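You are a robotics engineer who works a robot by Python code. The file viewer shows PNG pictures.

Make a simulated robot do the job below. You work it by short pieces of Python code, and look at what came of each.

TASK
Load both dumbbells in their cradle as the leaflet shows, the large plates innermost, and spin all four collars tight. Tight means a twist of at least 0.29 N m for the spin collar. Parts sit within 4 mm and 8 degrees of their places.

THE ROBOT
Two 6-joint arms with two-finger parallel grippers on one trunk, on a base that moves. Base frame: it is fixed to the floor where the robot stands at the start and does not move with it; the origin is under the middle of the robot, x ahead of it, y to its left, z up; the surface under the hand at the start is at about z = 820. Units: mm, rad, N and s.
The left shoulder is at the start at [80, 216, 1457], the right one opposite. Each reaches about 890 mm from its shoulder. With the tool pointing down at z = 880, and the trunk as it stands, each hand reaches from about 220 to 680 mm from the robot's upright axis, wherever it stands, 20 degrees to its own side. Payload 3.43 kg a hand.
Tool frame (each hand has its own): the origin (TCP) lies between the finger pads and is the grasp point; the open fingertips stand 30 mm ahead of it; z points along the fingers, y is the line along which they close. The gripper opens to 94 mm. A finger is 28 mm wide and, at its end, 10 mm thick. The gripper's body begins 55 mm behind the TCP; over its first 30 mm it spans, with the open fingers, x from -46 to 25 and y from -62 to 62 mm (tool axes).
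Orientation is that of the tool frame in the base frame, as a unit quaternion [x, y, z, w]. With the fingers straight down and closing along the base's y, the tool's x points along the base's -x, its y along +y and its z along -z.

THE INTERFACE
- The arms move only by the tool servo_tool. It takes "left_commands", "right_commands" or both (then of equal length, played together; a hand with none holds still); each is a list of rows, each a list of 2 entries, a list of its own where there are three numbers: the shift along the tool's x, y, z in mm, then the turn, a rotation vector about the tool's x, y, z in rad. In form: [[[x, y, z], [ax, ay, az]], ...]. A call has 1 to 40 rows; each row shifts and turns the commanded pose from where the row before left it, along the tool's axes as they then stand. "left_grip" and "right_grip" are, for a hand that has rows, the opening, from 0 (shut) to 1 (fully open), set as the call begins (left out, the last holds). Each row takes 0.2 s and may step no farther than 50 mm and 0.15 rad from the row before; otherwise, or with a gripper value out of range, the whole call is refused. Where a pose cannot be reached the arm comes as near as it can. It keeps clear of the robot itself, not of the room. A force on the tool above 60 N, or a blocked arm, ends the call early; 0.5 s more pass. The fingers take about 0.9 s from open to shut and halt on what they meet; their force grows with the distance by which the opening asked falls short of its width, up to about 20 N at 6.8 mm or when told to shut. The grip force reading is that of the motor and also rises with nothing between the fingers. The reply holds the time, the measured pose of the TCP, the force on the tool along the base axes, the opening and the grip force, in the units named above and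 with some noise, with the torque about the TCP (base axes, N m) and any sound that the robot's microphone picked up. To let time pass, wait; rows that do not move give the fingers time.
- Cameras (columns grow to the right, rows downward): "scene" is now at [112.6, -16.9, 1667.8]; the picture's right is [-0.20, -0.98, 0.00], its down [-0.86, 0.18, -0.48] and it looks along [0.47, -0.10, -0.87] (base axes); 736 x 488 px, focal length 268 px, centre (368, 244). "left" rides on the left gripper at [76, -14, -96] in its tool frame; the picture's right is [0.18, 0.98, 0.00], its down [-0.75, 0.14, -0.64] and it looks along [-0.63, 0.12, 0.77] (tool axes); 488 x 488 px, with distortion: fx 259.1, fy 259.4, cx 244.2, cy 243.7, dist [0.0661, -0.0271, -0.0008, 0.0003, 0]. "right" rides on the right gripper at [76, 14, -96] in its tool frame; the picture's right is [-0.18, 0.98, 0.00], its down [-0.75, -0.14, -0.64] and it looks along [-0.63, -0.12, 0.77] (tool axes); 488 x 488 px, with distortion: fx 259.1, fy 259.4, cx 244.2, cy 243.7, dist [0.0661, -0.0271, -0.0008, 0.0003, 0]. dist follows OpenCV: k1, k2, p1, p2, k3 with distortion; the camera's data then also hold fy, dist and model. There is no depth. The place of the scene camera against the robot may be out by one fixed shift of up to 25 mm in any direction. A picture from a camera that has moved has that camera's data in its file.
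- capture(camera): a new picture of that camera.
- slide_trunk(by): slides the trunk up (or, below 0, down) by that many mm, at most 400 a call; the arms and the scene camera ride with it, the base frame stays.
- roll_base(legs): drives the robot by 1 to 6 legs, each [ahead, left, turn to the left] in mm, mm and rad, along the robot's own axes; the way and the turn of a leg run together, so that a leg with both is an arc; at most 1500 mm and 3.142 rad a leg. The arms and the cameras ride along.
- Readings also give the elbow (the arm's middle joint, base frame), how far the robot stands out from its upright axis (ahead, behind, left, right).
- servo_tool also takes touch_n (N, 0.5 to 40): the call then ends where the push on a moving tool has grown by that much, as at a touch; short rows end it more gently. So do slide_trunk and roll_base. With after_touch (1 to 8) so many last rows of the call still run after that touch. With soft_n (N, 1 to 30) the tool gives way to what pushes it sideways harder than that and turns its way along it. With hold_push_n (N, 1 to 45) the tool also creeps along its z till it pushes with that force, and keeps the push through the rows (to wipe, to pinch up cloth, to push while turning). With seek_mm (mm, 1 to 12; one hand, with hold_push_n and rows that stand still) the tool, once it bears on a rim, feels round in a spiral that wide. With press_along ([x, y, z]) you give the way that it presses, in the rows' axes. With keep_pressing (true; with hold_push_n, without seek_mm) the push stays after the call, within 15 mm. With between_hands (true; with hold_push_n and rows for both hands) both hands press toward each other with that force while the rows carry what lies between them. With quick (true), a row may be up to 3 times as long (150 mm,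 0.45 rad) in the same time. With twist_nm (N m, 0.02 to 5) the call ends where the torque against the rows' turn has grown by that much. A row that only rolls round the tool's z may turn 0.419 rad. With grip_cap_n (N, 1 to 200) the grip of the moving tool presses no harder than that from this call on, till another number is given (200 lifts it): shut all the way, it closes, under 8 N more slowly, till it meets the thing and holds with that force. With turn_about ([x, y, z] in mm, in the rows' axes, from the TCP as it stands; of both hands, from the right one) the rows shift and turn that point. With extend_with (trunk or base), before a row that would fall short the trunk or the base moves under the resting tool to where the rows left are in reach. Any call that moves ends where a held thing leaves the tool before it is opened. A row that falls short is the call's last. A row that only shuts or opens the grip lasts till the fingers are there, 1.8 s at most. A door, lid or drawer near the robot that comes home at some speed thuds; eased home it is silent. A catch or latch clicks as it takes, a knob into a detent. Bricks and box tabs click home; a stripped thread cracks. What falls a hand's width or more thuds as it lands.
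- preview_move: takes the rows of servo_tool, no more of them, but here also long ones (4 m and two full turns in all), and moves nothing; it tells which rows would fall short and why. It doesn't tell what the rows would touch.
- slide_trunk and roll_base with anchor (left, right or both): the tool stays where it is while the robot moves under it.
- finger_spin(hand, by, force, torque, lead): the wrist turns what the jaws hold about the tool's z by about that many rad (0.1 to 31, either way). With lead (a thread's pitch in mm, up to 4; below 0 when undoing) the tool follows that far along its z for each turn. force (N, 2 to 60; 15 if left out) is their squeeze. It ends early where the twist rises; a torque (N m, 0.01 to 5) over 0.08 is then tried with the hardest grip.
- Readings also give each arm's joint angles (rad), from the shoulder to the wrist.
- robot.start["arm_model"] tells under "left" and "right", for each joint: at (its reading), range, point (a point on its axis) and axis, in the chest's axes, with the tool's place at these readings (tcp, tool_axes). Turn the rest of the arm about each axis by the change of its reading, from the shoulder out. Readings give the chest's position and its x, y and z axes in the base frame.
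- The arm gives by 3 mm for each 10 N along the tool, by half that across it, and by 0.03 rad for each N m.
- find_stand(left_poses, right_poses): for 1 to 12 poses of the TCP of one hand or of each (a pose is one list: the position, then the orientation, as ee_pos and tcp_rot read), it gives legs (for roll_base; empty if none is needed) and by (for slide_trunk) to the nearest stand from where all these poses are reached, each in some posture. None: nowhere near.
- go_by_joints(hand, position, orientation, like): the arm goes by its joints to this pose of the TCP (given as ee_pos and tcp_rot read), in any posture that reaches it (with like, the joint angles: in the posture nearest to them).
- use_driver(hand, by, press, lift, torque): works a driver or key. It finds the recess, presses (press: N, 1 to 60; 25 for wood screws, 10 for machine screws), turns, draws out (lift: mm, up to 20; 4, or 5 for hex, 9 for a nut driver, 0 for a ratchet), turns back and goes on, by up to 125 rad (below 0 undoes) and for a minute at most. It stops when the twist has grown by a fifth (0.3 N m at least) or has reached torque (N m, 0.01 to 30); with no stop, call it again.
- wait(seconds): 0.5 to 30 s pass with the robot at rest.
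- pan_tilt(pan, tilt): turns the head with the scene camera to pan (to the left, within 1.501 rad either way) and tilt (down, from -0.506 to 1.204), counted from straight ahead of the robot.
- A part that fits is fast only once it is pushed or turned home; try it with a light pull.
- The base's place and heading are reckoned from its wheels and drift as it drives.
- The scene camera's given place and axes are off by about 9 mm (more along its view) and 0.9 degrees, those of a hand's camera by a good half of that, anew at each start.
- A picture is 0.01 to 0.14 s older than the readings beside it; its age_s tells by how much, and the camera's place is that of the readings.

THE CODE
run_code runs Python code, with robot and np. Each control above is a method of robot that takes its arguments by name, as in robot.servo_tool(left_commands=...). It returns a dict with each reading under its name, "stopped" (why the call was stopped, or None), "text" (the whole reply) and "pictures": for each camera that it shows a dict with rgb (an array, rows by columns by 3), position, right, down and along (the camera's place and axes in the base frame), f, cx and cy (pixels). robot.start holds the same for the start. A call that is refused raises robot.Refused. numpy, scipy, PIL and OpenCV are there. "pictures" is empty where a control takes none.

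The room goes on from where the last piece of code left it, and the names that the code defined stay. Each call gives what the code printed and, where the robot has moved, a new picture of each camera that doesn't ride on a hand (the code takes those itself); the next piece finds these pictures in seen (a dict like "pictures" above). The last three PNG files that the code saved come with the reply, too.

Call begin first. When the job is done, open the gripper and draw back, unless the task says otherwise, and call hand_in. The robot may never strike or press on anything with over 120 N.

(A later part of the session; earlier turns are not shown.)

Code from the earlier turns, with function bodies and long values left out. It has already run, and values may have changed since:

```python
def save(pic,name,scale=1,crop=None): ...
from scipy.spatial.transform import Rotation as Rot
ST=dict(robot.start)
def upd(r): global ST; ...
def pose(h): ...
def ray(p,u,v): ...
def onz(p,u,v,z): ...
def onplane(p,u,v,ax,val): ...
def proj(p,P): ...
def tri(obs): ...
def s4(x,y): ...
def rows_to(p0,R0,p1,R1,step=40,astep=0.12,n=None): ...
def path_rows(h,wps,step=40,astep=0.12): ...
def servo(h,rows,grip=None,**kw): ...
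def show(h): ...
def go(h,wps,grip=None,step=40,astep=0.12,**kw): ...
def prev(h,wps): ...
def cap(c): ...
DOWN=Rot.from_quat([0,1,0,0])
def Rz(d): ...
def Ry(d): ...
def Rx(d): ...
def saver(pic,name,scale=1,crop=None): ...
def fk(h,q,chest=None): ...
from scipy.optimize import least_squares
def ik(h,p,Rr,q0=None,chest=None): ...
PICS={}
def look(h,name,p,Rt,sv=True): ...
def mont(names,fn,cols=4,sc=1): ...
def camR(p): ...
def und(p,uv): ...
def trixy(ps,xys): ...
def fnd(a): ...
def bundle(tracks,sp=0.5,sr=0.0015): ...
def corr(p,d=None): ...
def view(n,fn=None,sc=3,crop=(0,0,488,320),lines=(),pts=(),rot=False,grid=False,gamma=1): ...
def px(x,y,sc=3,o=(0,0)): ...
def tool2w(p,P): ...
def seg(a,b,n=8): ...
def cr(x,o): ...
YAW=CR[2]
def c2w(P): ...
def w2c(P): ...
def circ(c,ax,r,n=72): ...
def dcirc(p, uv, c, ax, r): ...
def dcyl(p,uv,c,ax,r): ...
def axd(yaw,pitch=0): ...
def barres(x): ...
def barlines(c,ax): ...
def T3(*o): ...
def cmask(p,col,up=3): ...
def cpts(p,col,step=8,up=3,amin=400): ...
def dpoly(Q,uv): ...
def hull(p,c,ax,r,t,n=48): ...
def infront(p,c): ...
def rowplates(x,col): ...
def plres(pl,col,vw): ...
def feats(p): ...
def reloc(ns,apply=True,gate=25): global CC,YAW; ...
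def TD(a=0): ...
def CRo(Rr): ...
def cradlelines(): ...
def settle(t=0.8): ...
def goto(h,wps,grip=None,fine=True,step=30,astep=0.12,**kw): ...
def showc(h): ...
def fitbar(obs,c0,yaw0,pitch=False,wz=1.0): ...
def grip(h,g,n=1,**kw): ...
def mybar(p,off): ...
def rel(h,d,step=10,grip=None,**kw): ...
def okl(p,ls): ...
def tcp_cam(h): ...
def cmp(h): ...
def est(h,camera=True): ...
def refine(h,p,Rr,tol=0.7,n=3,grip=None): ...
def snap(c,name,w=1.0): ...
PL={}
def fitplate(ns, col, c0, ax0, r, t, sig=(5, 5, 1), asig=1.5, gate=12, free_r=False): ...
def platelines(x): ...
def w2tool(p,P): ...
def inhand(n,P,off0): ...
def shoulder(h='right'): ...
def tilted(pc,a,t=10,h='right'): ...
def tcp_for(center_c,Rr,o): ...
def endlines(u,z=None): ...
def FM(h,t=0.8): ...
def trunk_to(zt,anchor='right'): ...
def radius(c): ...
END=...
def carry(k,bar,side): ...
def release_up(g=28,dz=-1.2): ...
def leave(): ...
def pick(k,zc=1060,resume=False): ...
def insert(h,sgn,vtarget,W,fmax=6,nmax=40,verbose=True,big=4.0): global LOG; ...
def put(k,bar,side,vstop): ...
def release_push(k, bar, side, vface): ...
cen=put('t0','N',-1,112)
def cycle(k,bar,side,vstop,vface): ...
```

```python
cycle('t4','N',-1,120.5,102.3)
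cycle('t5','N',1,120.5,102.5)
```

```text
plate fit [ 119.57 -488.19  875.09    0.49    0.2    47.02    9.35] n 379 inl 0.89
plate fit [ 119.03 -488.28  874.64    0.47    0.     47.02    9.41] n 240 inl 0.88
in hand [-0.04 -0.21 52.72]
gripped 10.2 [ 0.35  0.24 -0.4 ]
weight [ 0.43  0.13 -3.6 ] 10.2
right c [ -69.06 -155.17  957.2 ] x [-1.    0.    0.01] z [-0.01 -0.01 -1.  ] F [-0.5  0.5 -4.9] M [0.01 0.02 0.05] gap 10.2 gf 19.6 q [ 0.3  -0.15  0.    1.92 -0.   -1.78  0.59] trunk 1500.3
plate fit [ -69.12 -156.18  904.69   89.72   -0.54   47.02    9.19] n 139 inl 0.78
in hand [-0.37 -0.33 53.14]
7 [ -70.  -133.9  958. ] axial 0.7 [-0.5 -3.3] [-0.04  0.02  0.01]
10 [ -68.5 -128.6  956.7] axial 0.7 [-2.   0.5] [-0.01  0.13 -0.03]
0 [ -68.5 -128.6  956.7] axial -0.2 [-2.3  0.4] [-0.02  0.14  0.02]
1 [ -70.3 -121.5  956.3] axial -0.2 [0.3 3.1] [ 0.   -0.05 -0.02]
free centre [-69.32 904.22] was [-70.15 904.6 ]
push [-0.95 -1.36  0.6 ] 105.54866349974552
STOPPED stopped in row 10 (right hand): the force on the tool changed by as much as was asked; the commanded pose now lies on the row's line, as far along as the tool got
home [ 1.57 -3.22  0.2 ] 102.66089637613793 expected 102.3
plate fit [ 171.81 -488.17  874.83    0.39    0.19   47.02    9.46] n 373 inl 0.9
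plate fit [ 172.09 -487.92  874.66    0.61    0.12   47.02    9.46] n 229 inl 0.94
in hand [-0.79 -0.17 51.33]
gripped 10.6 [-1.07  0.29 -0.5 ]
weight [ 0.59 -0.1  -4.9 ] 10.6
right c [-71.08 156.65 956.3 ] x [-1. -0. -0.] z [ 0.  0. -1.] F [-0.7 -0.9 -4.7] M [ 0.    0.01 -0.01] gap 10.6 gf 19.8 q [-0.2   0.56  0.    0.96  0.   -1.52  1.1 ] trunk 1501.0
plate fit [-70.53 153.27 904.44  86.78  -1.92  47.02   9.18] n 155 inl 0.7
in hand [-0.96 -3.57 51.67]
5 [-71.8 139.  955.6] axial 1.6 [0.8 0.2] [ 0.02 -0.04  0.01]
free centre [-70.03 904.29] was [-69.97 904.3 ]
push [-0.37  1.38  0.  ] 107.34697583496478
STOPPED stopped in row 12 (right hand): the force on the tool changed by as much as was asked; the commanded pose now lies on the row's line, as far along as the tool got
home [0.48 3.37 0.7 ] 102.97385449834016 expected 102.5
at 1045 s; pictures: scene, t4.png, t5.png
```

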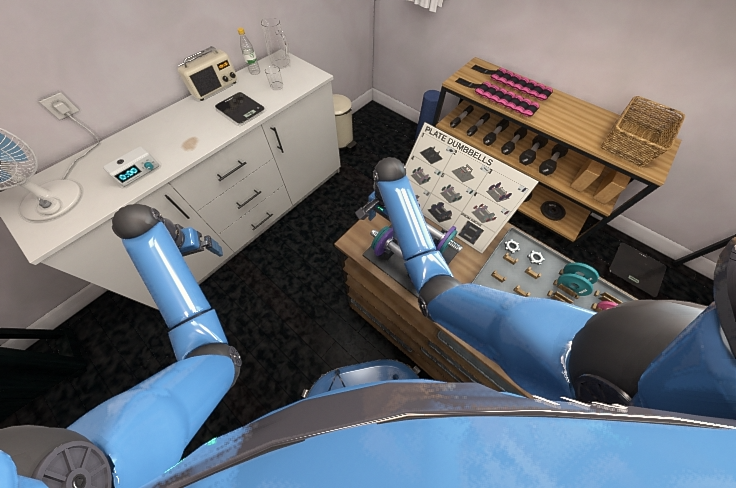

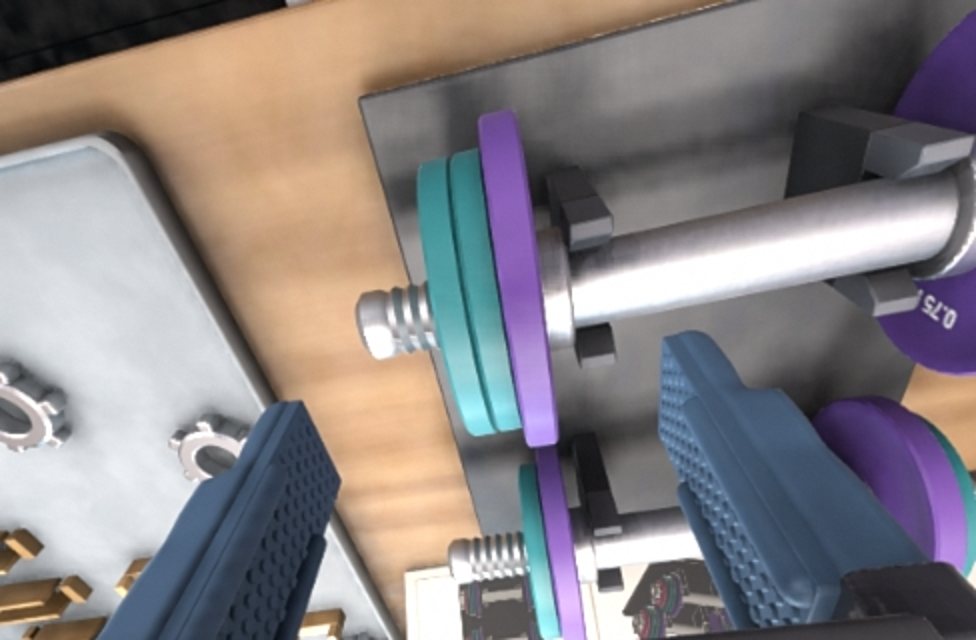

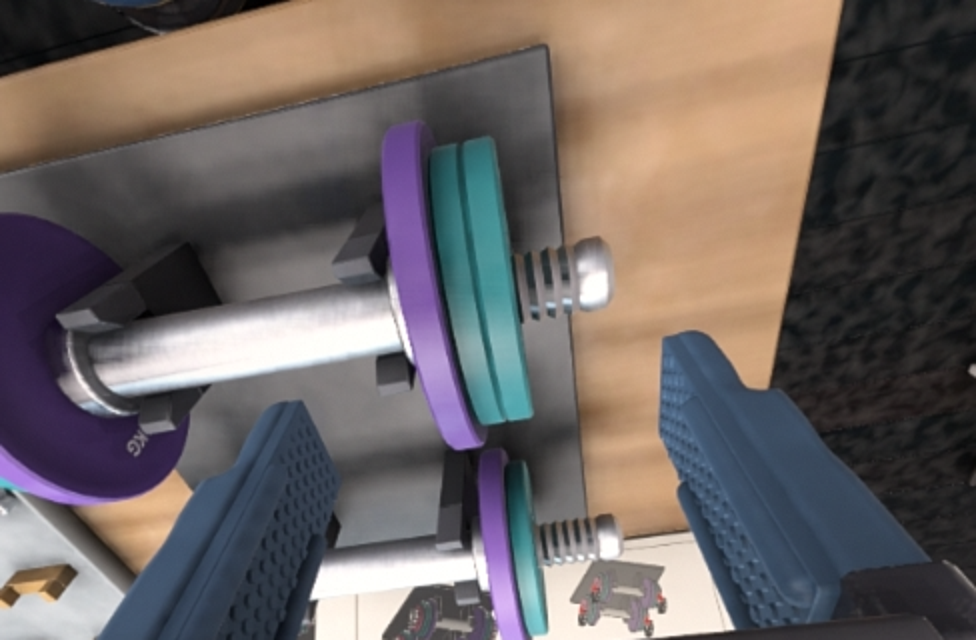

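```python
cycle('t6','F',-1,120,102)
cycle('t7','F',1,122,104)
```

```text
plate fit [ 223.55 -487.61  875.06    0.51    0.3    47.02    9.36] n 371 inl 0.97
plate fit [ 223.15 -487.92  874.49    0.52    0.1    47.02    9.39] n 232 inl 0.96
in hand [ 0.06 -0.68 52.81]
gripped 10.2 [-2.06 -0.15 -0.7 ]
weight [ 0.12  0.08 -5.  ] 10.2
right c [  70.47 -155.88  956.4 ] x [-1. -0. -0.] z [ 0. -0. -1.] F [ 0.7 -0.8 -5. ] M [0.01 0.01 0.01] gap 10.2 gf 19.6 q [ 0.49  0.18  0.    1.55 -0.   -1.73  0.41] trunk 1495.8
plate fit [  70.22 -156.49  903.51   89.71   -0.16   47.02    9.21] n 123 inl 0.94
in hand [-0.34 -0.39 53.13]
6 [  70.1 -138.   957.7] axial 3.5 [ 1.2 -1.8] [-0.17 -0.07 -0.03]
7 [  70.  -138.   957.7] axial 3.6 [ 1.4 -0.3] [-0.21 -0.06 -0.06]
free centre [ 69.63 903.91] was [ 69.77 904.44]
push [ 0.42 -1.7   1.5 ] 105.96357740710508
STOPPED stopped in row 12 (right hand): the force on the tool changed by as much as was asked; the commanded pose now lies on the row's line, as far along as the tool got
home [ 1.9  -3.07 -0.8 ] 101.84724804383256 expected 102
plate fit [ 276.17 -487.74  874.89    0.48    0.2    47.02    9.47] n 369 inl 0.96
plate fit [ 275.98 -488.03  874.46    0.65   -0.07   47.02    9.45] n 226 inl 0.93
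in hand [-0.02 -0.44 52.25]
gripped 10.5 [0.53 0.11 0.  ]
weight [ 0.64  0.19 -5.6 ] 10.5
right c [ 70.03 155.76 957.9 ] x [-1.  0.  0.] z [ 0.  0. -1.] F [ 0.   0.7 -5.1] M [-0.01  0.   -0.01] gap 10.5 gf 20.3 q [ 0.01  0.87  0.    0.65  0.   -1.52  0.89] trunk 1420.6
plate fit [ 70.83 152.67 905.32  86.89  -1.88  47.02   9.2 ] n 165 inl 0.7
in hand [-0.2  -3.42 52.63]
4 [ 71.4 137.9 957.4] axial -1.4 [-1.8 -3.7] [-0.05  0.05  0.  ]
5 [ 71.8 137.4 957.5] axial 1.3 [-1.8 -2.3] [ 0.07  0.09 -0.04]
free centre [ 70.25 904.24] was [ 70.32 905.33]
push [0.23 0.16 0.2 ] 107.87334654365523
STOPPED stopped in row 12 (right hand): the force on the tool changed by as much as was asked; the commanded pose now lies on the row's line, as far along as the tool got
home [0.31 2.38 0.9 ] 103.69025211272671 expected 104
at 1213 s; pictures: scene, t6.png, t7.png
```

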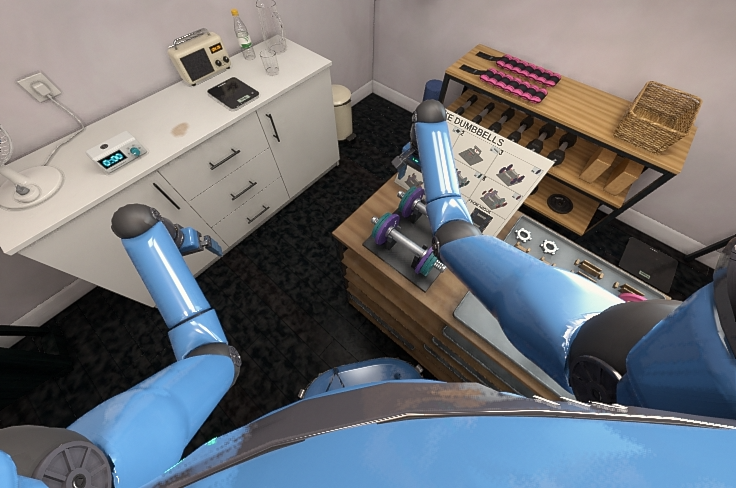

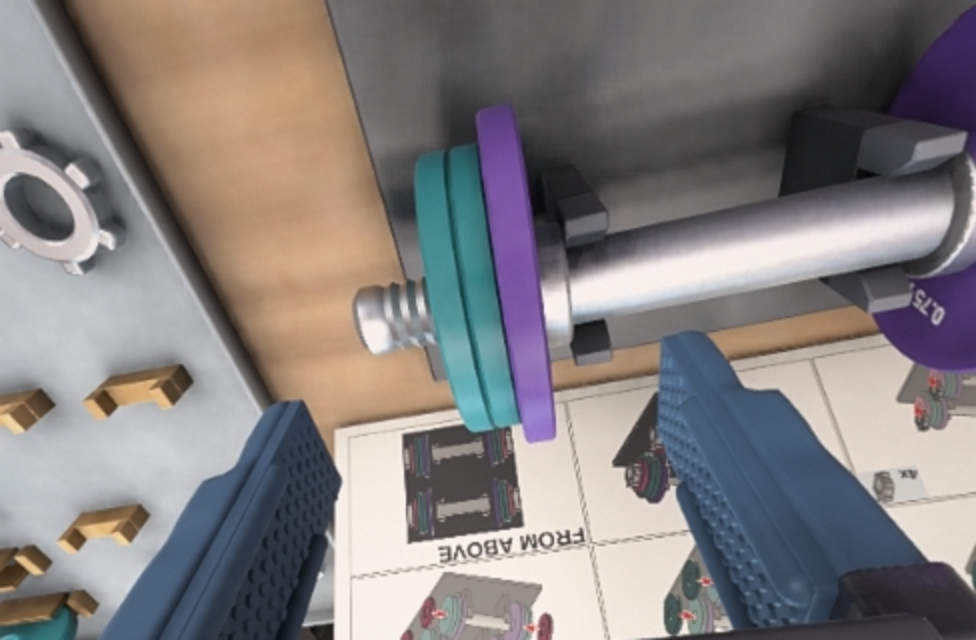

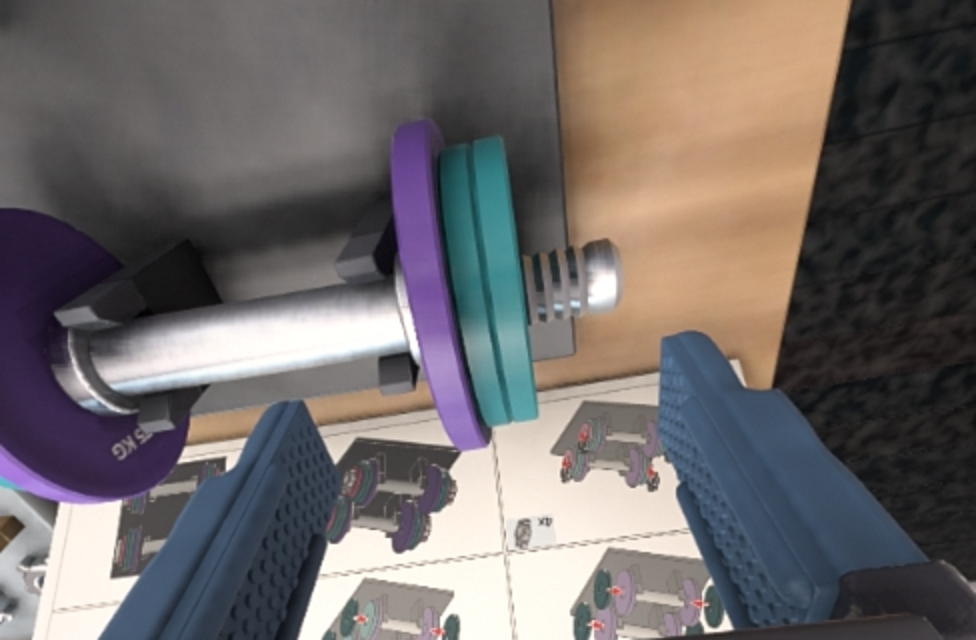

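```python
for k in PL:
    if k[0]=='p':PL[k]['c'][0]-=2
leave();pick('p0');view('g2','g2.png',sc=2);carry('p0','N',-1)
```

```text
plate fit [ -87.75 -612.44  864.87    0.34    0.51   35.78    8.68] n 286 inl 0.91
plate fit [ -88.29 -611.78  865.54    0.62   -0.07   35.78    8.6 ] n 174 inl 0.93
in hand [ 0.14  0.45 46.48]
gripped 9.5 [ 0.8  -0.65  0.  ]
weight [ 0.84  0.16 -2.6 ] 9.5
right c [ -69.66 -156.28  951.3 ] x [-1.  0.  0.] z [-0. -0. -1.] F [ 0.9 -1.5 -2.7] M [-0.02 -0.01  0.02] gap 9.5 gf 20.7 q [ 0.3  -0.15  0.    1.91 -0.   -1.76  0.6 ] trunk 1497.7
plate fit [ -69.99 -156.14  904.     90.02   -0.72   35.78    8.61] n 112 inl 0.8
in hand [-0.14  0.17 47.2 ]
at 1250 s; pictures: scene, g2.png, g4.png
```

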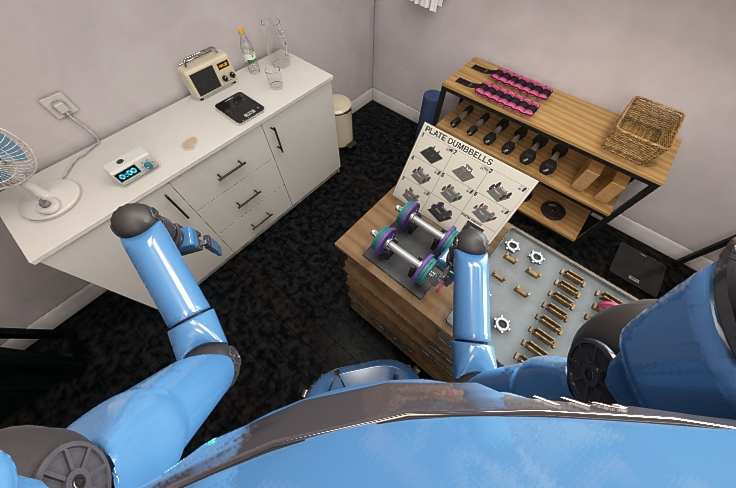

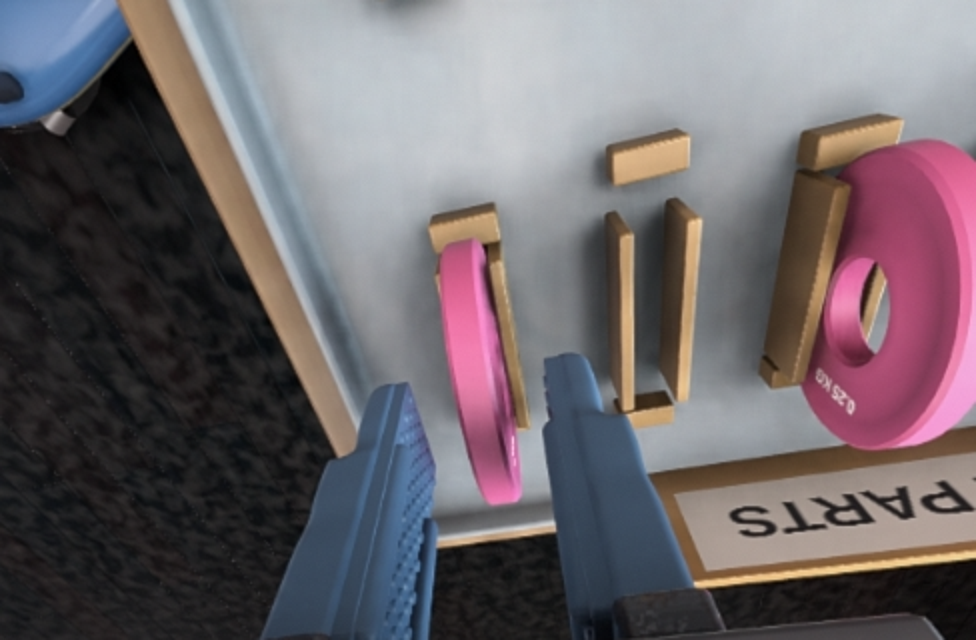

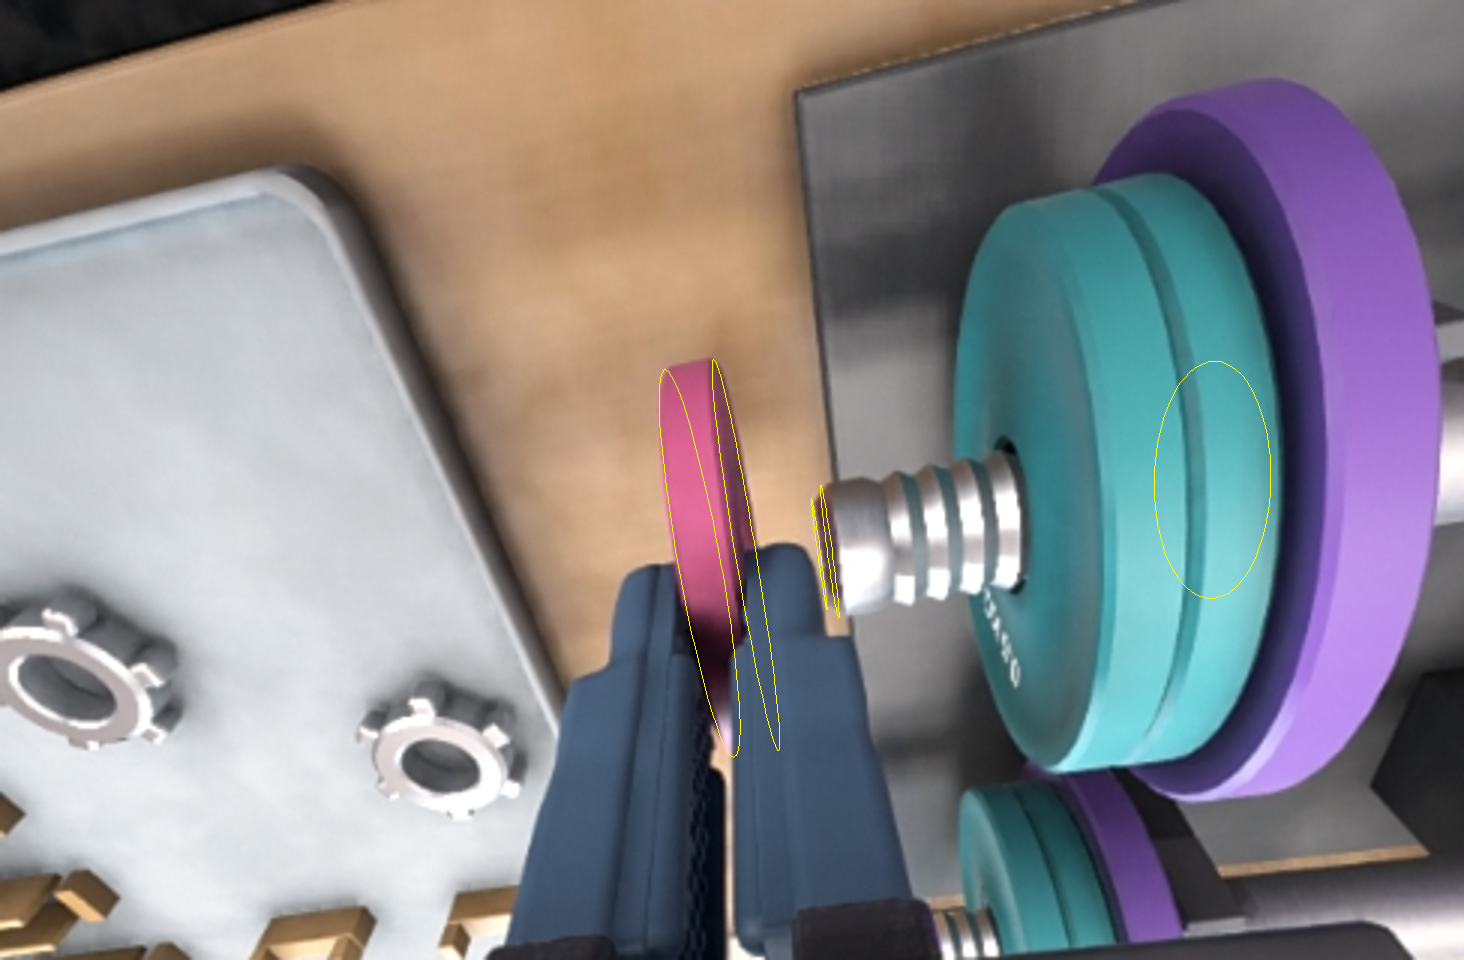

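```python
cen=put('p0','N',-1,128);END['N',-1]=0.5*(END['N',-1]+cen[[0,2]]);showc('right')
release_push('p0','N',-1,112);view('g7','g7.png',sc=2);view('g8','g8.png',sc=2)
```

```text
5 [ -70.4 -139.6  950.1] axial 3.5 [-0.7  3.4] [-0.13 -0.01  0.  ]
6 [ -70.6 -138.1  951.7] axial 4.9 [-0.3  2.4] [-0.13  0.03 -0.02]
free centre [-70.93 905.37] was [-69.74 904.41]
right c [ -70.59 -127.7   952.  ] x [-1.  0. -0.] z [ 0. -0. -1.] F [-0.3  0.1 -2.7] M [-0.03  0.01  0.01] gap 9.5 gf 19.9 q [ 0.23 -0.11  0.    1.87 -0.   -1.76  0.67] trunk 1497.8
push [ 0.48 -1.3  -0.1 ] 116.657199290301
STOPPED stopped in row 10 (right hand): the force on the tool changed by as much as was asked; the commanded pose now lies on the row's line, as far along as the tool got
home [ 0.11 -3.47 -1.7 ] 111.93834111782428 expected 112
at 1294 s; pictures: scene, g7.png, g8.png
```

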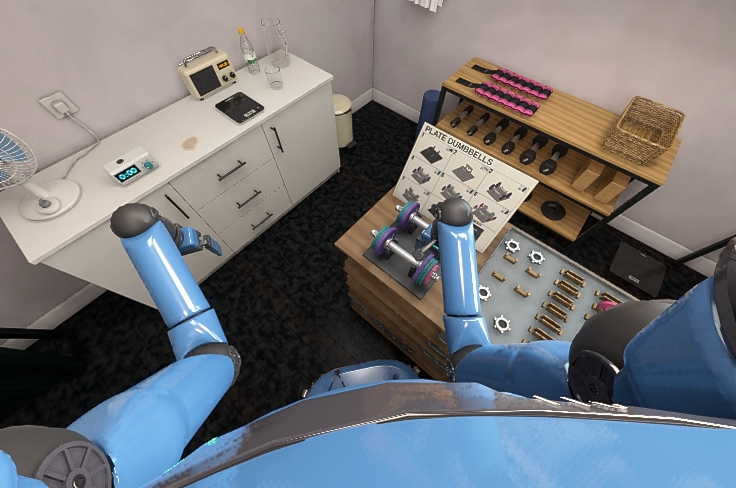

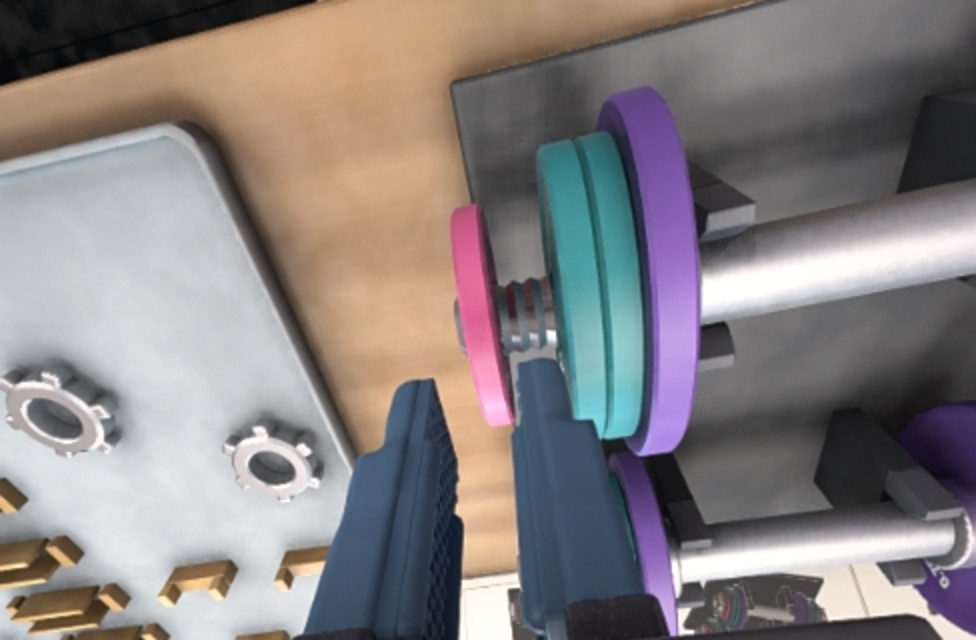

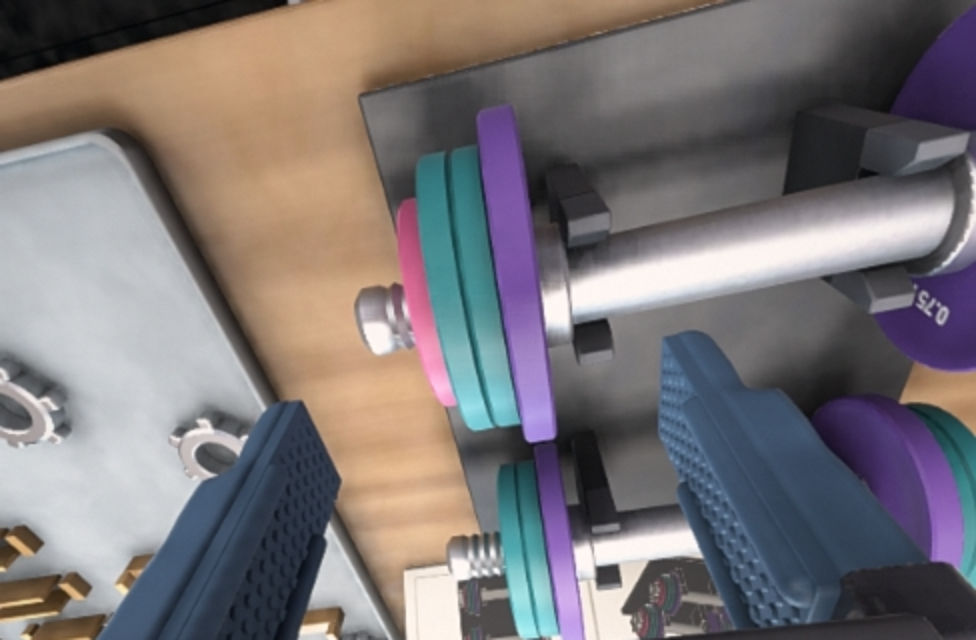

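```python
for k in END: END[k][1]=max(END[k][1],904.8)
cycle('p1','N',1,128.3,112.3)
cycle('p2','F',-1,128,111.5)
```

```text
plate fit [  16.03 -612.75  865.12    0.3     0.62   35.78    8.77] n 292 inl 0.89
plate fit [  16.27 -611.72  866.5     0.66   -0.11   35.78    8.65] n 175 inl 0.93
in hand [ 0.3   0.3  46.47]
gripped 9.5 [ 0.08 -0.12 -0.1 ]
weight [ 0.97 -0.27 -2.1 ] 9.5
right c [-70.05 156.78 950.6 ] x [-1.    0.01  0.  ] z [-0.  0. -1.] F [-0.8 -0.3 -2.6] M [0.03 0.01 0.01] gap 9.5 gf 20.3 q [-0.2   0.57  0.    0.94  0.01 -1.51  1.1 ] trunk 1499.1
plate fit [-70.28 157.13 903.86  89.7    0.01  35.78   8.65] n 110 inl 0.81
in hand [ 0.09  0.04 47.  ]
5 [-69.6 140.  951.3] axial 3.3 [0.1 1.4] [ 0.08  0.05 -0.01]
6 [-70.1 138.8 952.2] axial 2.6 [-0.9  1.6] [ 0.06  0.07 -0.03]
10 [-70.4 132.  952.6] axial 0.0 [0.3 1.8] [-0.03 -0.    0.03]
free centre [-70.38 906.26] was [-70.  904.8]
push [0.46 0.33 0.3 ] 118.06338524867841
STOPPED stopped in row 12 (right hand): the force on the tool changed by as much as was asked; the commanded pose now lies on the row's line, as far along as the tool got
home [0.27 3.3  0.1 ] 112.13833783135708 expected 112.3
plate fit [ 120.17 -612.68  865.08    0.49    0.56   35.78    8.79] n 290 inl 0.84
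plate fit [ 120.47 -611.68  866.36    0.75   -0.08   35.78    8.66] n 175 inl 0.94
in hand [-0.1  -0.32 46.04]
gripped 9.5 [0.1  0.59 0.4 ]
weight [-0.6   0.61 -3.  ] 9.5
right c [  69.7  -155.04  950.7 ] x [-1.  0. -0.] z [ 0.  0. -1.] F [-0.2  0.3 -3. ] M [ 0.03 -0.01 -0.01] gap 9.5 gf 19.8 q [ 0.49  0.19  0.    1.52  0.   -1.7   0.41] trunk 1499.2
plate fit [  70.07 -155.3   904.27   89.56   -0.11   35.78    8.59] n 102 inl 0.84
in hand [ 0.01 -0.01 46.45]
5 [  70.9 -138.8  951.9] axial 2.7 [-0.6 -0.1] [-0.09  0.05  0.05]
6 [  70.4 -137.9  952. ] axial 3.9 [-1.9  0.7] [-0.12  0.07  0.03]
7 [  70.3 -137.3  951.3] axial 4.6 [-1.5  2.8] [-0.15  0.05 -0.01]
free centre [ 69.52 906.49] was [ 69.7 904.8]
push [-0.32 -1.26  1.3 ] 115.39103659372245
STOPPED stopped in row 12 (right hand): the force on the tool changed by as much as was asked; the commanded pose now lies on the row's line, as far along as the tool got
home [ 0.22 -2.27 -0.8 ] 111.54176597145316 expected 111.5
at 1452 s; pictures: scene, p1.png, p2.png
```

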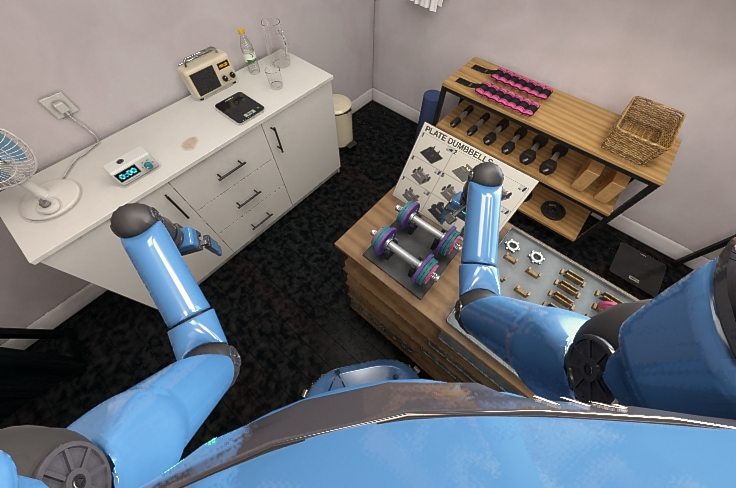

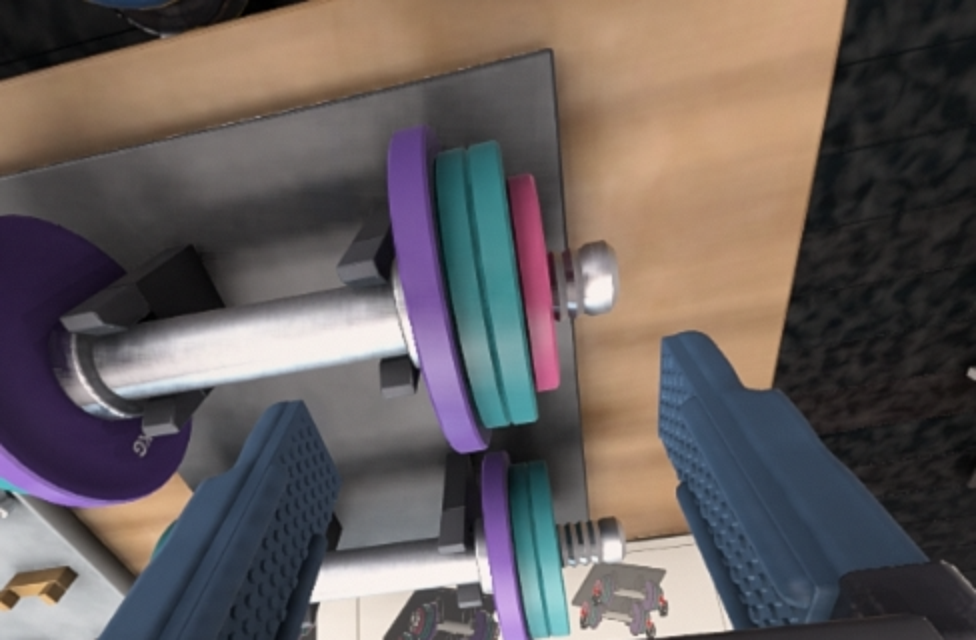

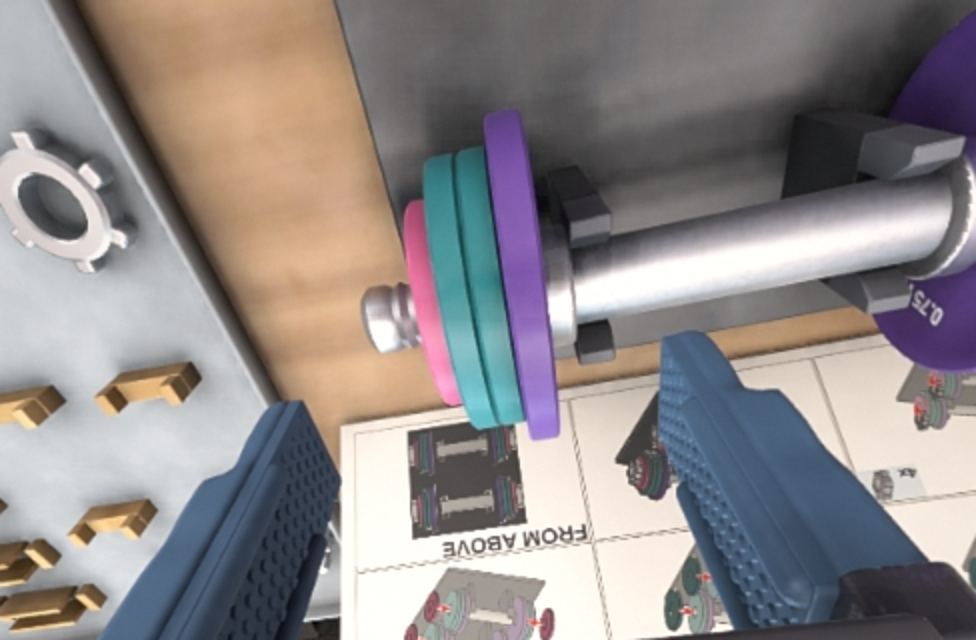

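```python
END['F',1][1]=906
cycle('p3','F',1,129.5,113.3)
leave()
look('right','n0',c2w([10,-310,960]),TD(0),False)
look('right','n1',c2w([-10,-270,950]),TD(-70),False)
for n in('n0','n1'):view(n,n+'.png')
```

```text
plate fit [ 223.87 -612.63  864.73    0.37    0.55   35.78    8.72] n 291 inl 0.9
plate fit [ 223.51 -612.05  865.75    0.65   -0.1    35.78    8.64] n 176 inl 0.93
in hand [ 0.36 -0.71 45.69]
gripped 9.4 [-0.26  0.25  0.8 ]
weight [ 0.38 -0.17 -2.1 ] 9.4
right c [ 71.94 156.24 951.3 ] x [-1.   -0.01  0.01] z [-0.01  0.   -1.  ] F [-0.   1.5 -2.1] M [-0.   -0.02 -0.02] gap 9.4 gf 20.0 q [ 0.01  0.89  0.    0.59  0.01 -1.48  0.88] trunk 1424.3
plate fit [ 71.09 156.03 906.15  90.     0.17  35.78   8.62] n 106 inl 0.79
in hand [ 0.34 -0.07 45.97]
5 [ 70.1 137.8 952.3] axial 0.5 [-0.2  1.6] [-0.02 -0.03  0.01]
6 [ 70.7 136.5 952.2] axial 0.3 [0.4 3.2] [ 0.03 -0.01  0.02]
9 [ 70.5 130.8 953.7] axial -0.4 [-0.9 -2. ] [0.03 0.05 0.04]
free centre [ 70.22 907.59] was [ 70.29 906.  ]
push [0.64 0.19 1.4 ] 117.56267355659128
STOPPED stopped in row 9 (right hand): the force on the tool changed by as much as was asked; the commanded pose now lies on the row's line, as far along as the tool got
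home [-1.29  3.67 -0.9 ] 113.89765245113982 expected 113.3
right p [ 582.3 -115.6  962.2] x [-0.99 -0.17 -0.  ] z [ 0.  0. -1.] F [0.2, -0.2, -0.9] M [0.02, 0.01, 0.0] gap 88.0 gf 0.0 q [ 0.84 -0.07  0.    1.85  0.   -1.78  0.06] t 1544.2
right p [549.8 -84.5 948.6] x [-0.5   0.87 -0.01] z [-0.   -0.01 -1.  ] F [0.5, -0.7, -0.1] M [-0.01, -0.01, 0.0] gap 88.0 gf 0.0 q [ 0.72 -0.13  0.    1.87 -0.01 -1.75  1.4 ] t 1547.8
at 1548 s; pictures: scene, p3.png, n0.png, n1.png
```

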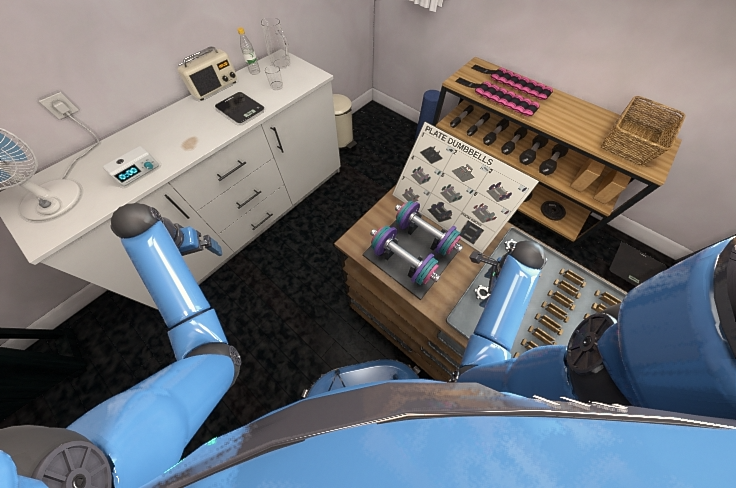

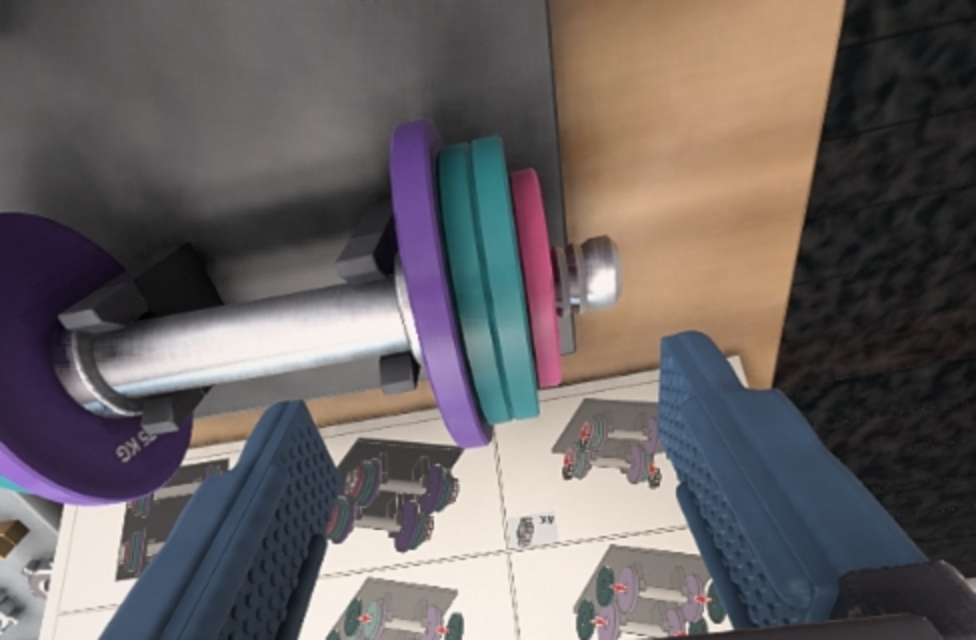

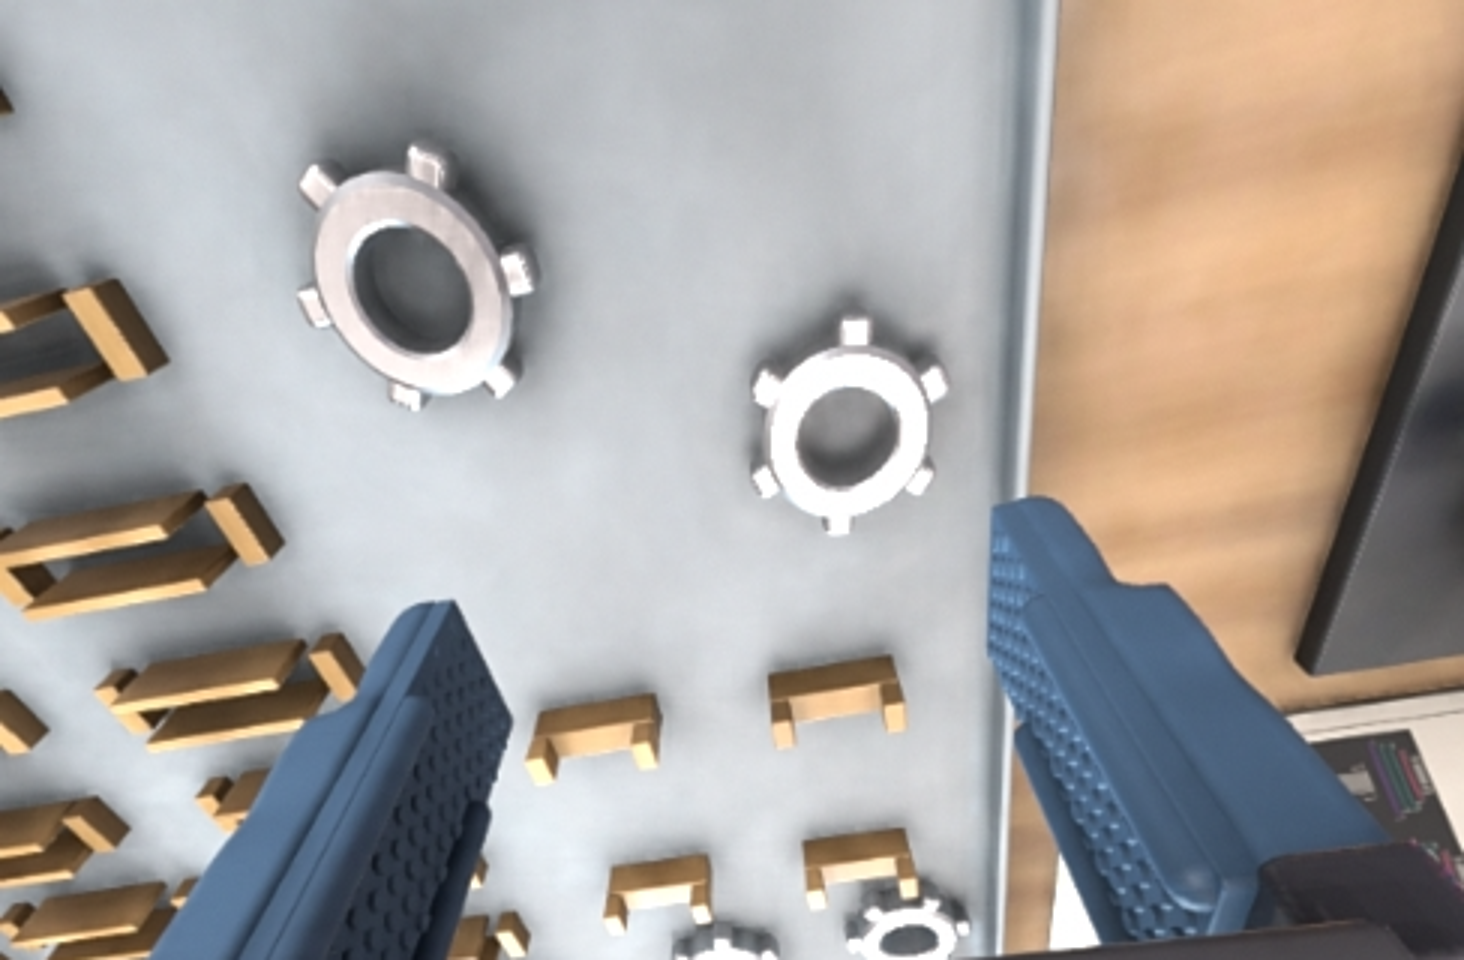

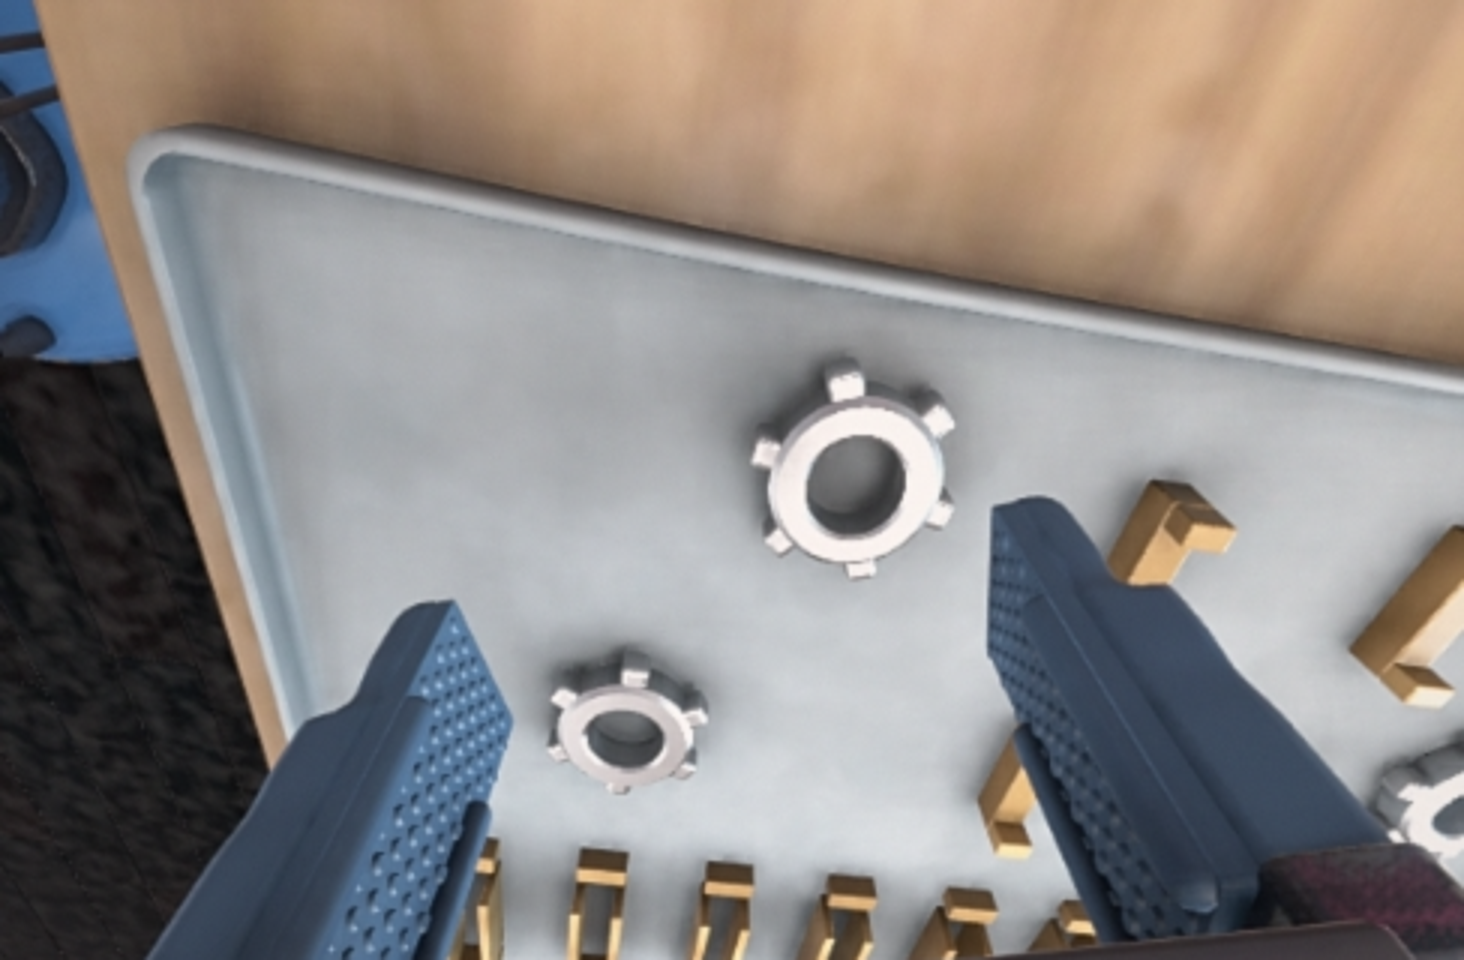

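```python
CO={0:{'n0':dict(h=[(848,386),(901,430),(845,486),(797,440)],o=[(850,347),(930,425),(845,520),(765,440)],l=[(855,330),(935,382),(921,480),(838,526),(764,484),(765,388)]),
       'n1':dict(h=[(860,436),(906,482),(850,535),(807,487)],o=[(868,396),(945,478),(850,564),(768,488)],l=[(846,385),(938,420),(939,514),(860,570),(777,541),(765,452)])},
    1:{'n0':dict(h=[(395,226),(471,305),(430,353),(353,270)],o=[(385,170),(513,320),(440,395),(314,262)],l=[(425,168),(518,275),(501,381),(404,397),(314,309),(319,183)]),
       'n1':dict(h=[(627,712),(663,740),(622,767),(587,735)],o=[],l=[(635,677),(696,717),(685,771),(619,789),(556,751),(563,696)])}}
UP=np.array([0,0,1.])
def colres(x):
    z,zl,rh,ro,rl=x[6:];out=[]
    for i in CO:
        c=c2w([x[3*i],x[3*i+1],z])
        for n,d in CO[i].items():
            for k,r in(('h',rh),('o',ro)):
                if d[k]:out+=list(dcirc(PICS[n],np.array([px(*q) for q in d[k]]),c,UP,r))
            Q=proj(PICS[n],[c+rl*axd(YAW+x[3*i+2]+60*j)+[0,0,zl-z] for j in range(6)])
            for q in d['l']:
                e=Q-px(*q);out+=list(e[np.linalg.norm(e,axis=1).argmin()])
    return np.array(out)
best=None
for a in(0,20,40):
  for b_ in(0,20,40):
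    s=least_squares(colres,[25,-272,a,-25,-372,b_,843,841,13,23,26],loss='soft_l1')
    if best is None or s.cost<best.cost:best=s
print(best.x,best.fun.std())
print('rim',T3(('n1',160,135),('e0',285,172)),[w2c(onz(PICS['n1'],*px(800,268),z)) for z in(838,845)],[w2c(onz(PICS['n0'],*px(1036,250),z)) for z in(838,845)])
print('support',T3(('n1',1432,686),('n0',815,900)),T3(('n1',1203,528),('n0',895,720)),T3(('n1',1012,840),('n0',647,755)))
def rob(P):
    b=ST['robot x, y, heading'];return np.array([b[0],b[1],0])+Rot.from_euler('z',b[2]).apply(P)
def Rzx(z,x):
    z=np.array(z,float);z/=np.linalg.norm(z);x=np.array(x,float);x-=z*(x@z);x/=np.linalg.norm(x);return Rot.from_matrix(np.stack([x,np.cross(z,x),z],1))
print(ST['left_joint angles'],ST['right_joint angles'])
```

```text
[  20.2  -275.18  -10.07  -31.42 -371.02  -32.24  842.76  840.76   12.84   22.12   24.83] 0.6109592379738439
rim (array([-138.83, -233.48,  829.98]), np.float64(1.8)) [array([  -4.53, -231.16,  838.  ]), array([  -5.3 , -229.96,  845.  ])] [array([ -11.46, -228.39,  838.  ]), array([ -13.06, -230.53,  845.  ])]
support (array([ 203.83, -306.48,  849.  ]), np.float64(1.4)) (array([ 108.18, -268.8 ,  853.15]), np.float64(2.5)) (array([  72.47, -339.53,  897.78]), np.float64(1.2))
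[0.38, 0.269, 0.0, 1.745, 0.044, -1.847, -0.211] [0.719, -0.126, 0.0, 1.873, -0.007, -1.752, 1.395]
at 1548 s; pictures: none, as the robot has not moved
```

```python
def HR(roll=0): return Rz(YAW)*Rzx([0,1,0],[0,0,1])*Rz(roll)
def HL(roll=0): return Rz(YAW)*Rzx([0,-1,0],[0,0,1])*Rz(roll)
wr=[(c2w([0,-270,1030]),TD(-70)),(c2w([-20,-260,1060]),CRo(Rx(45)*Rz(-90)*DOWN)),(c2w([-60,-150,1100]),HR())]
print(prev('right',wr))
Rl=CRo(Rzx([0.5,-0.87,0.33],[0,0,1]))
for pc,Rl in[([-260,60,1100],CRo(Rzx([0.65,-0.76,0.3],[0,0,1]))),([-300,-150,1100],CRo(Rzx([1,-0.3,0.3],[0,0,1])))]:
    print(prev('left',[(c2w(pc),Rl)]))
print(w2c(pose('left')[0]),w2c(shoulder('left')))
```

```text
right hand would fall short: row 2, 3, 7 (row 2: joint 5 at its end (1 is at the shoulder); short by 8.0 mm and 0.14 rad; the last pose is in reach with the trunk moved by -150.0 mm; with extend_with the robot looks for a place from which the rows are in reach)
left hand would fall short: row 1, 2, 3, 4, 5, 6, 7, 8 (row 1: joint 5 at its end (1 is at the shoulder); short by 14.0 mm and 0.07 rad; another posture of the arm reaches the last pose; with extend_with the robot looks for a place from which the rows are in reach)
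left hand would fall short: row 1, 2, 3, 4, 5, 6, 7, 8, 9 (row 1: joint 5 at its end (1 is at the shoulder); short by 9.0 mm and 0.035 rad; no clear posture reaches the last pose from here; it does with the base -71.0 mm ahead and 71.0 to the left; it does with the tool turned by [0.035, -0.192, -0.175] rad about the base axes; with extend_with the robot looks for a place from which the rows are in reach)
[-510.75  392.12 1059.6 ] [-656.56  -53.74 1498.38]
at 1548 s; pictures: scene
```

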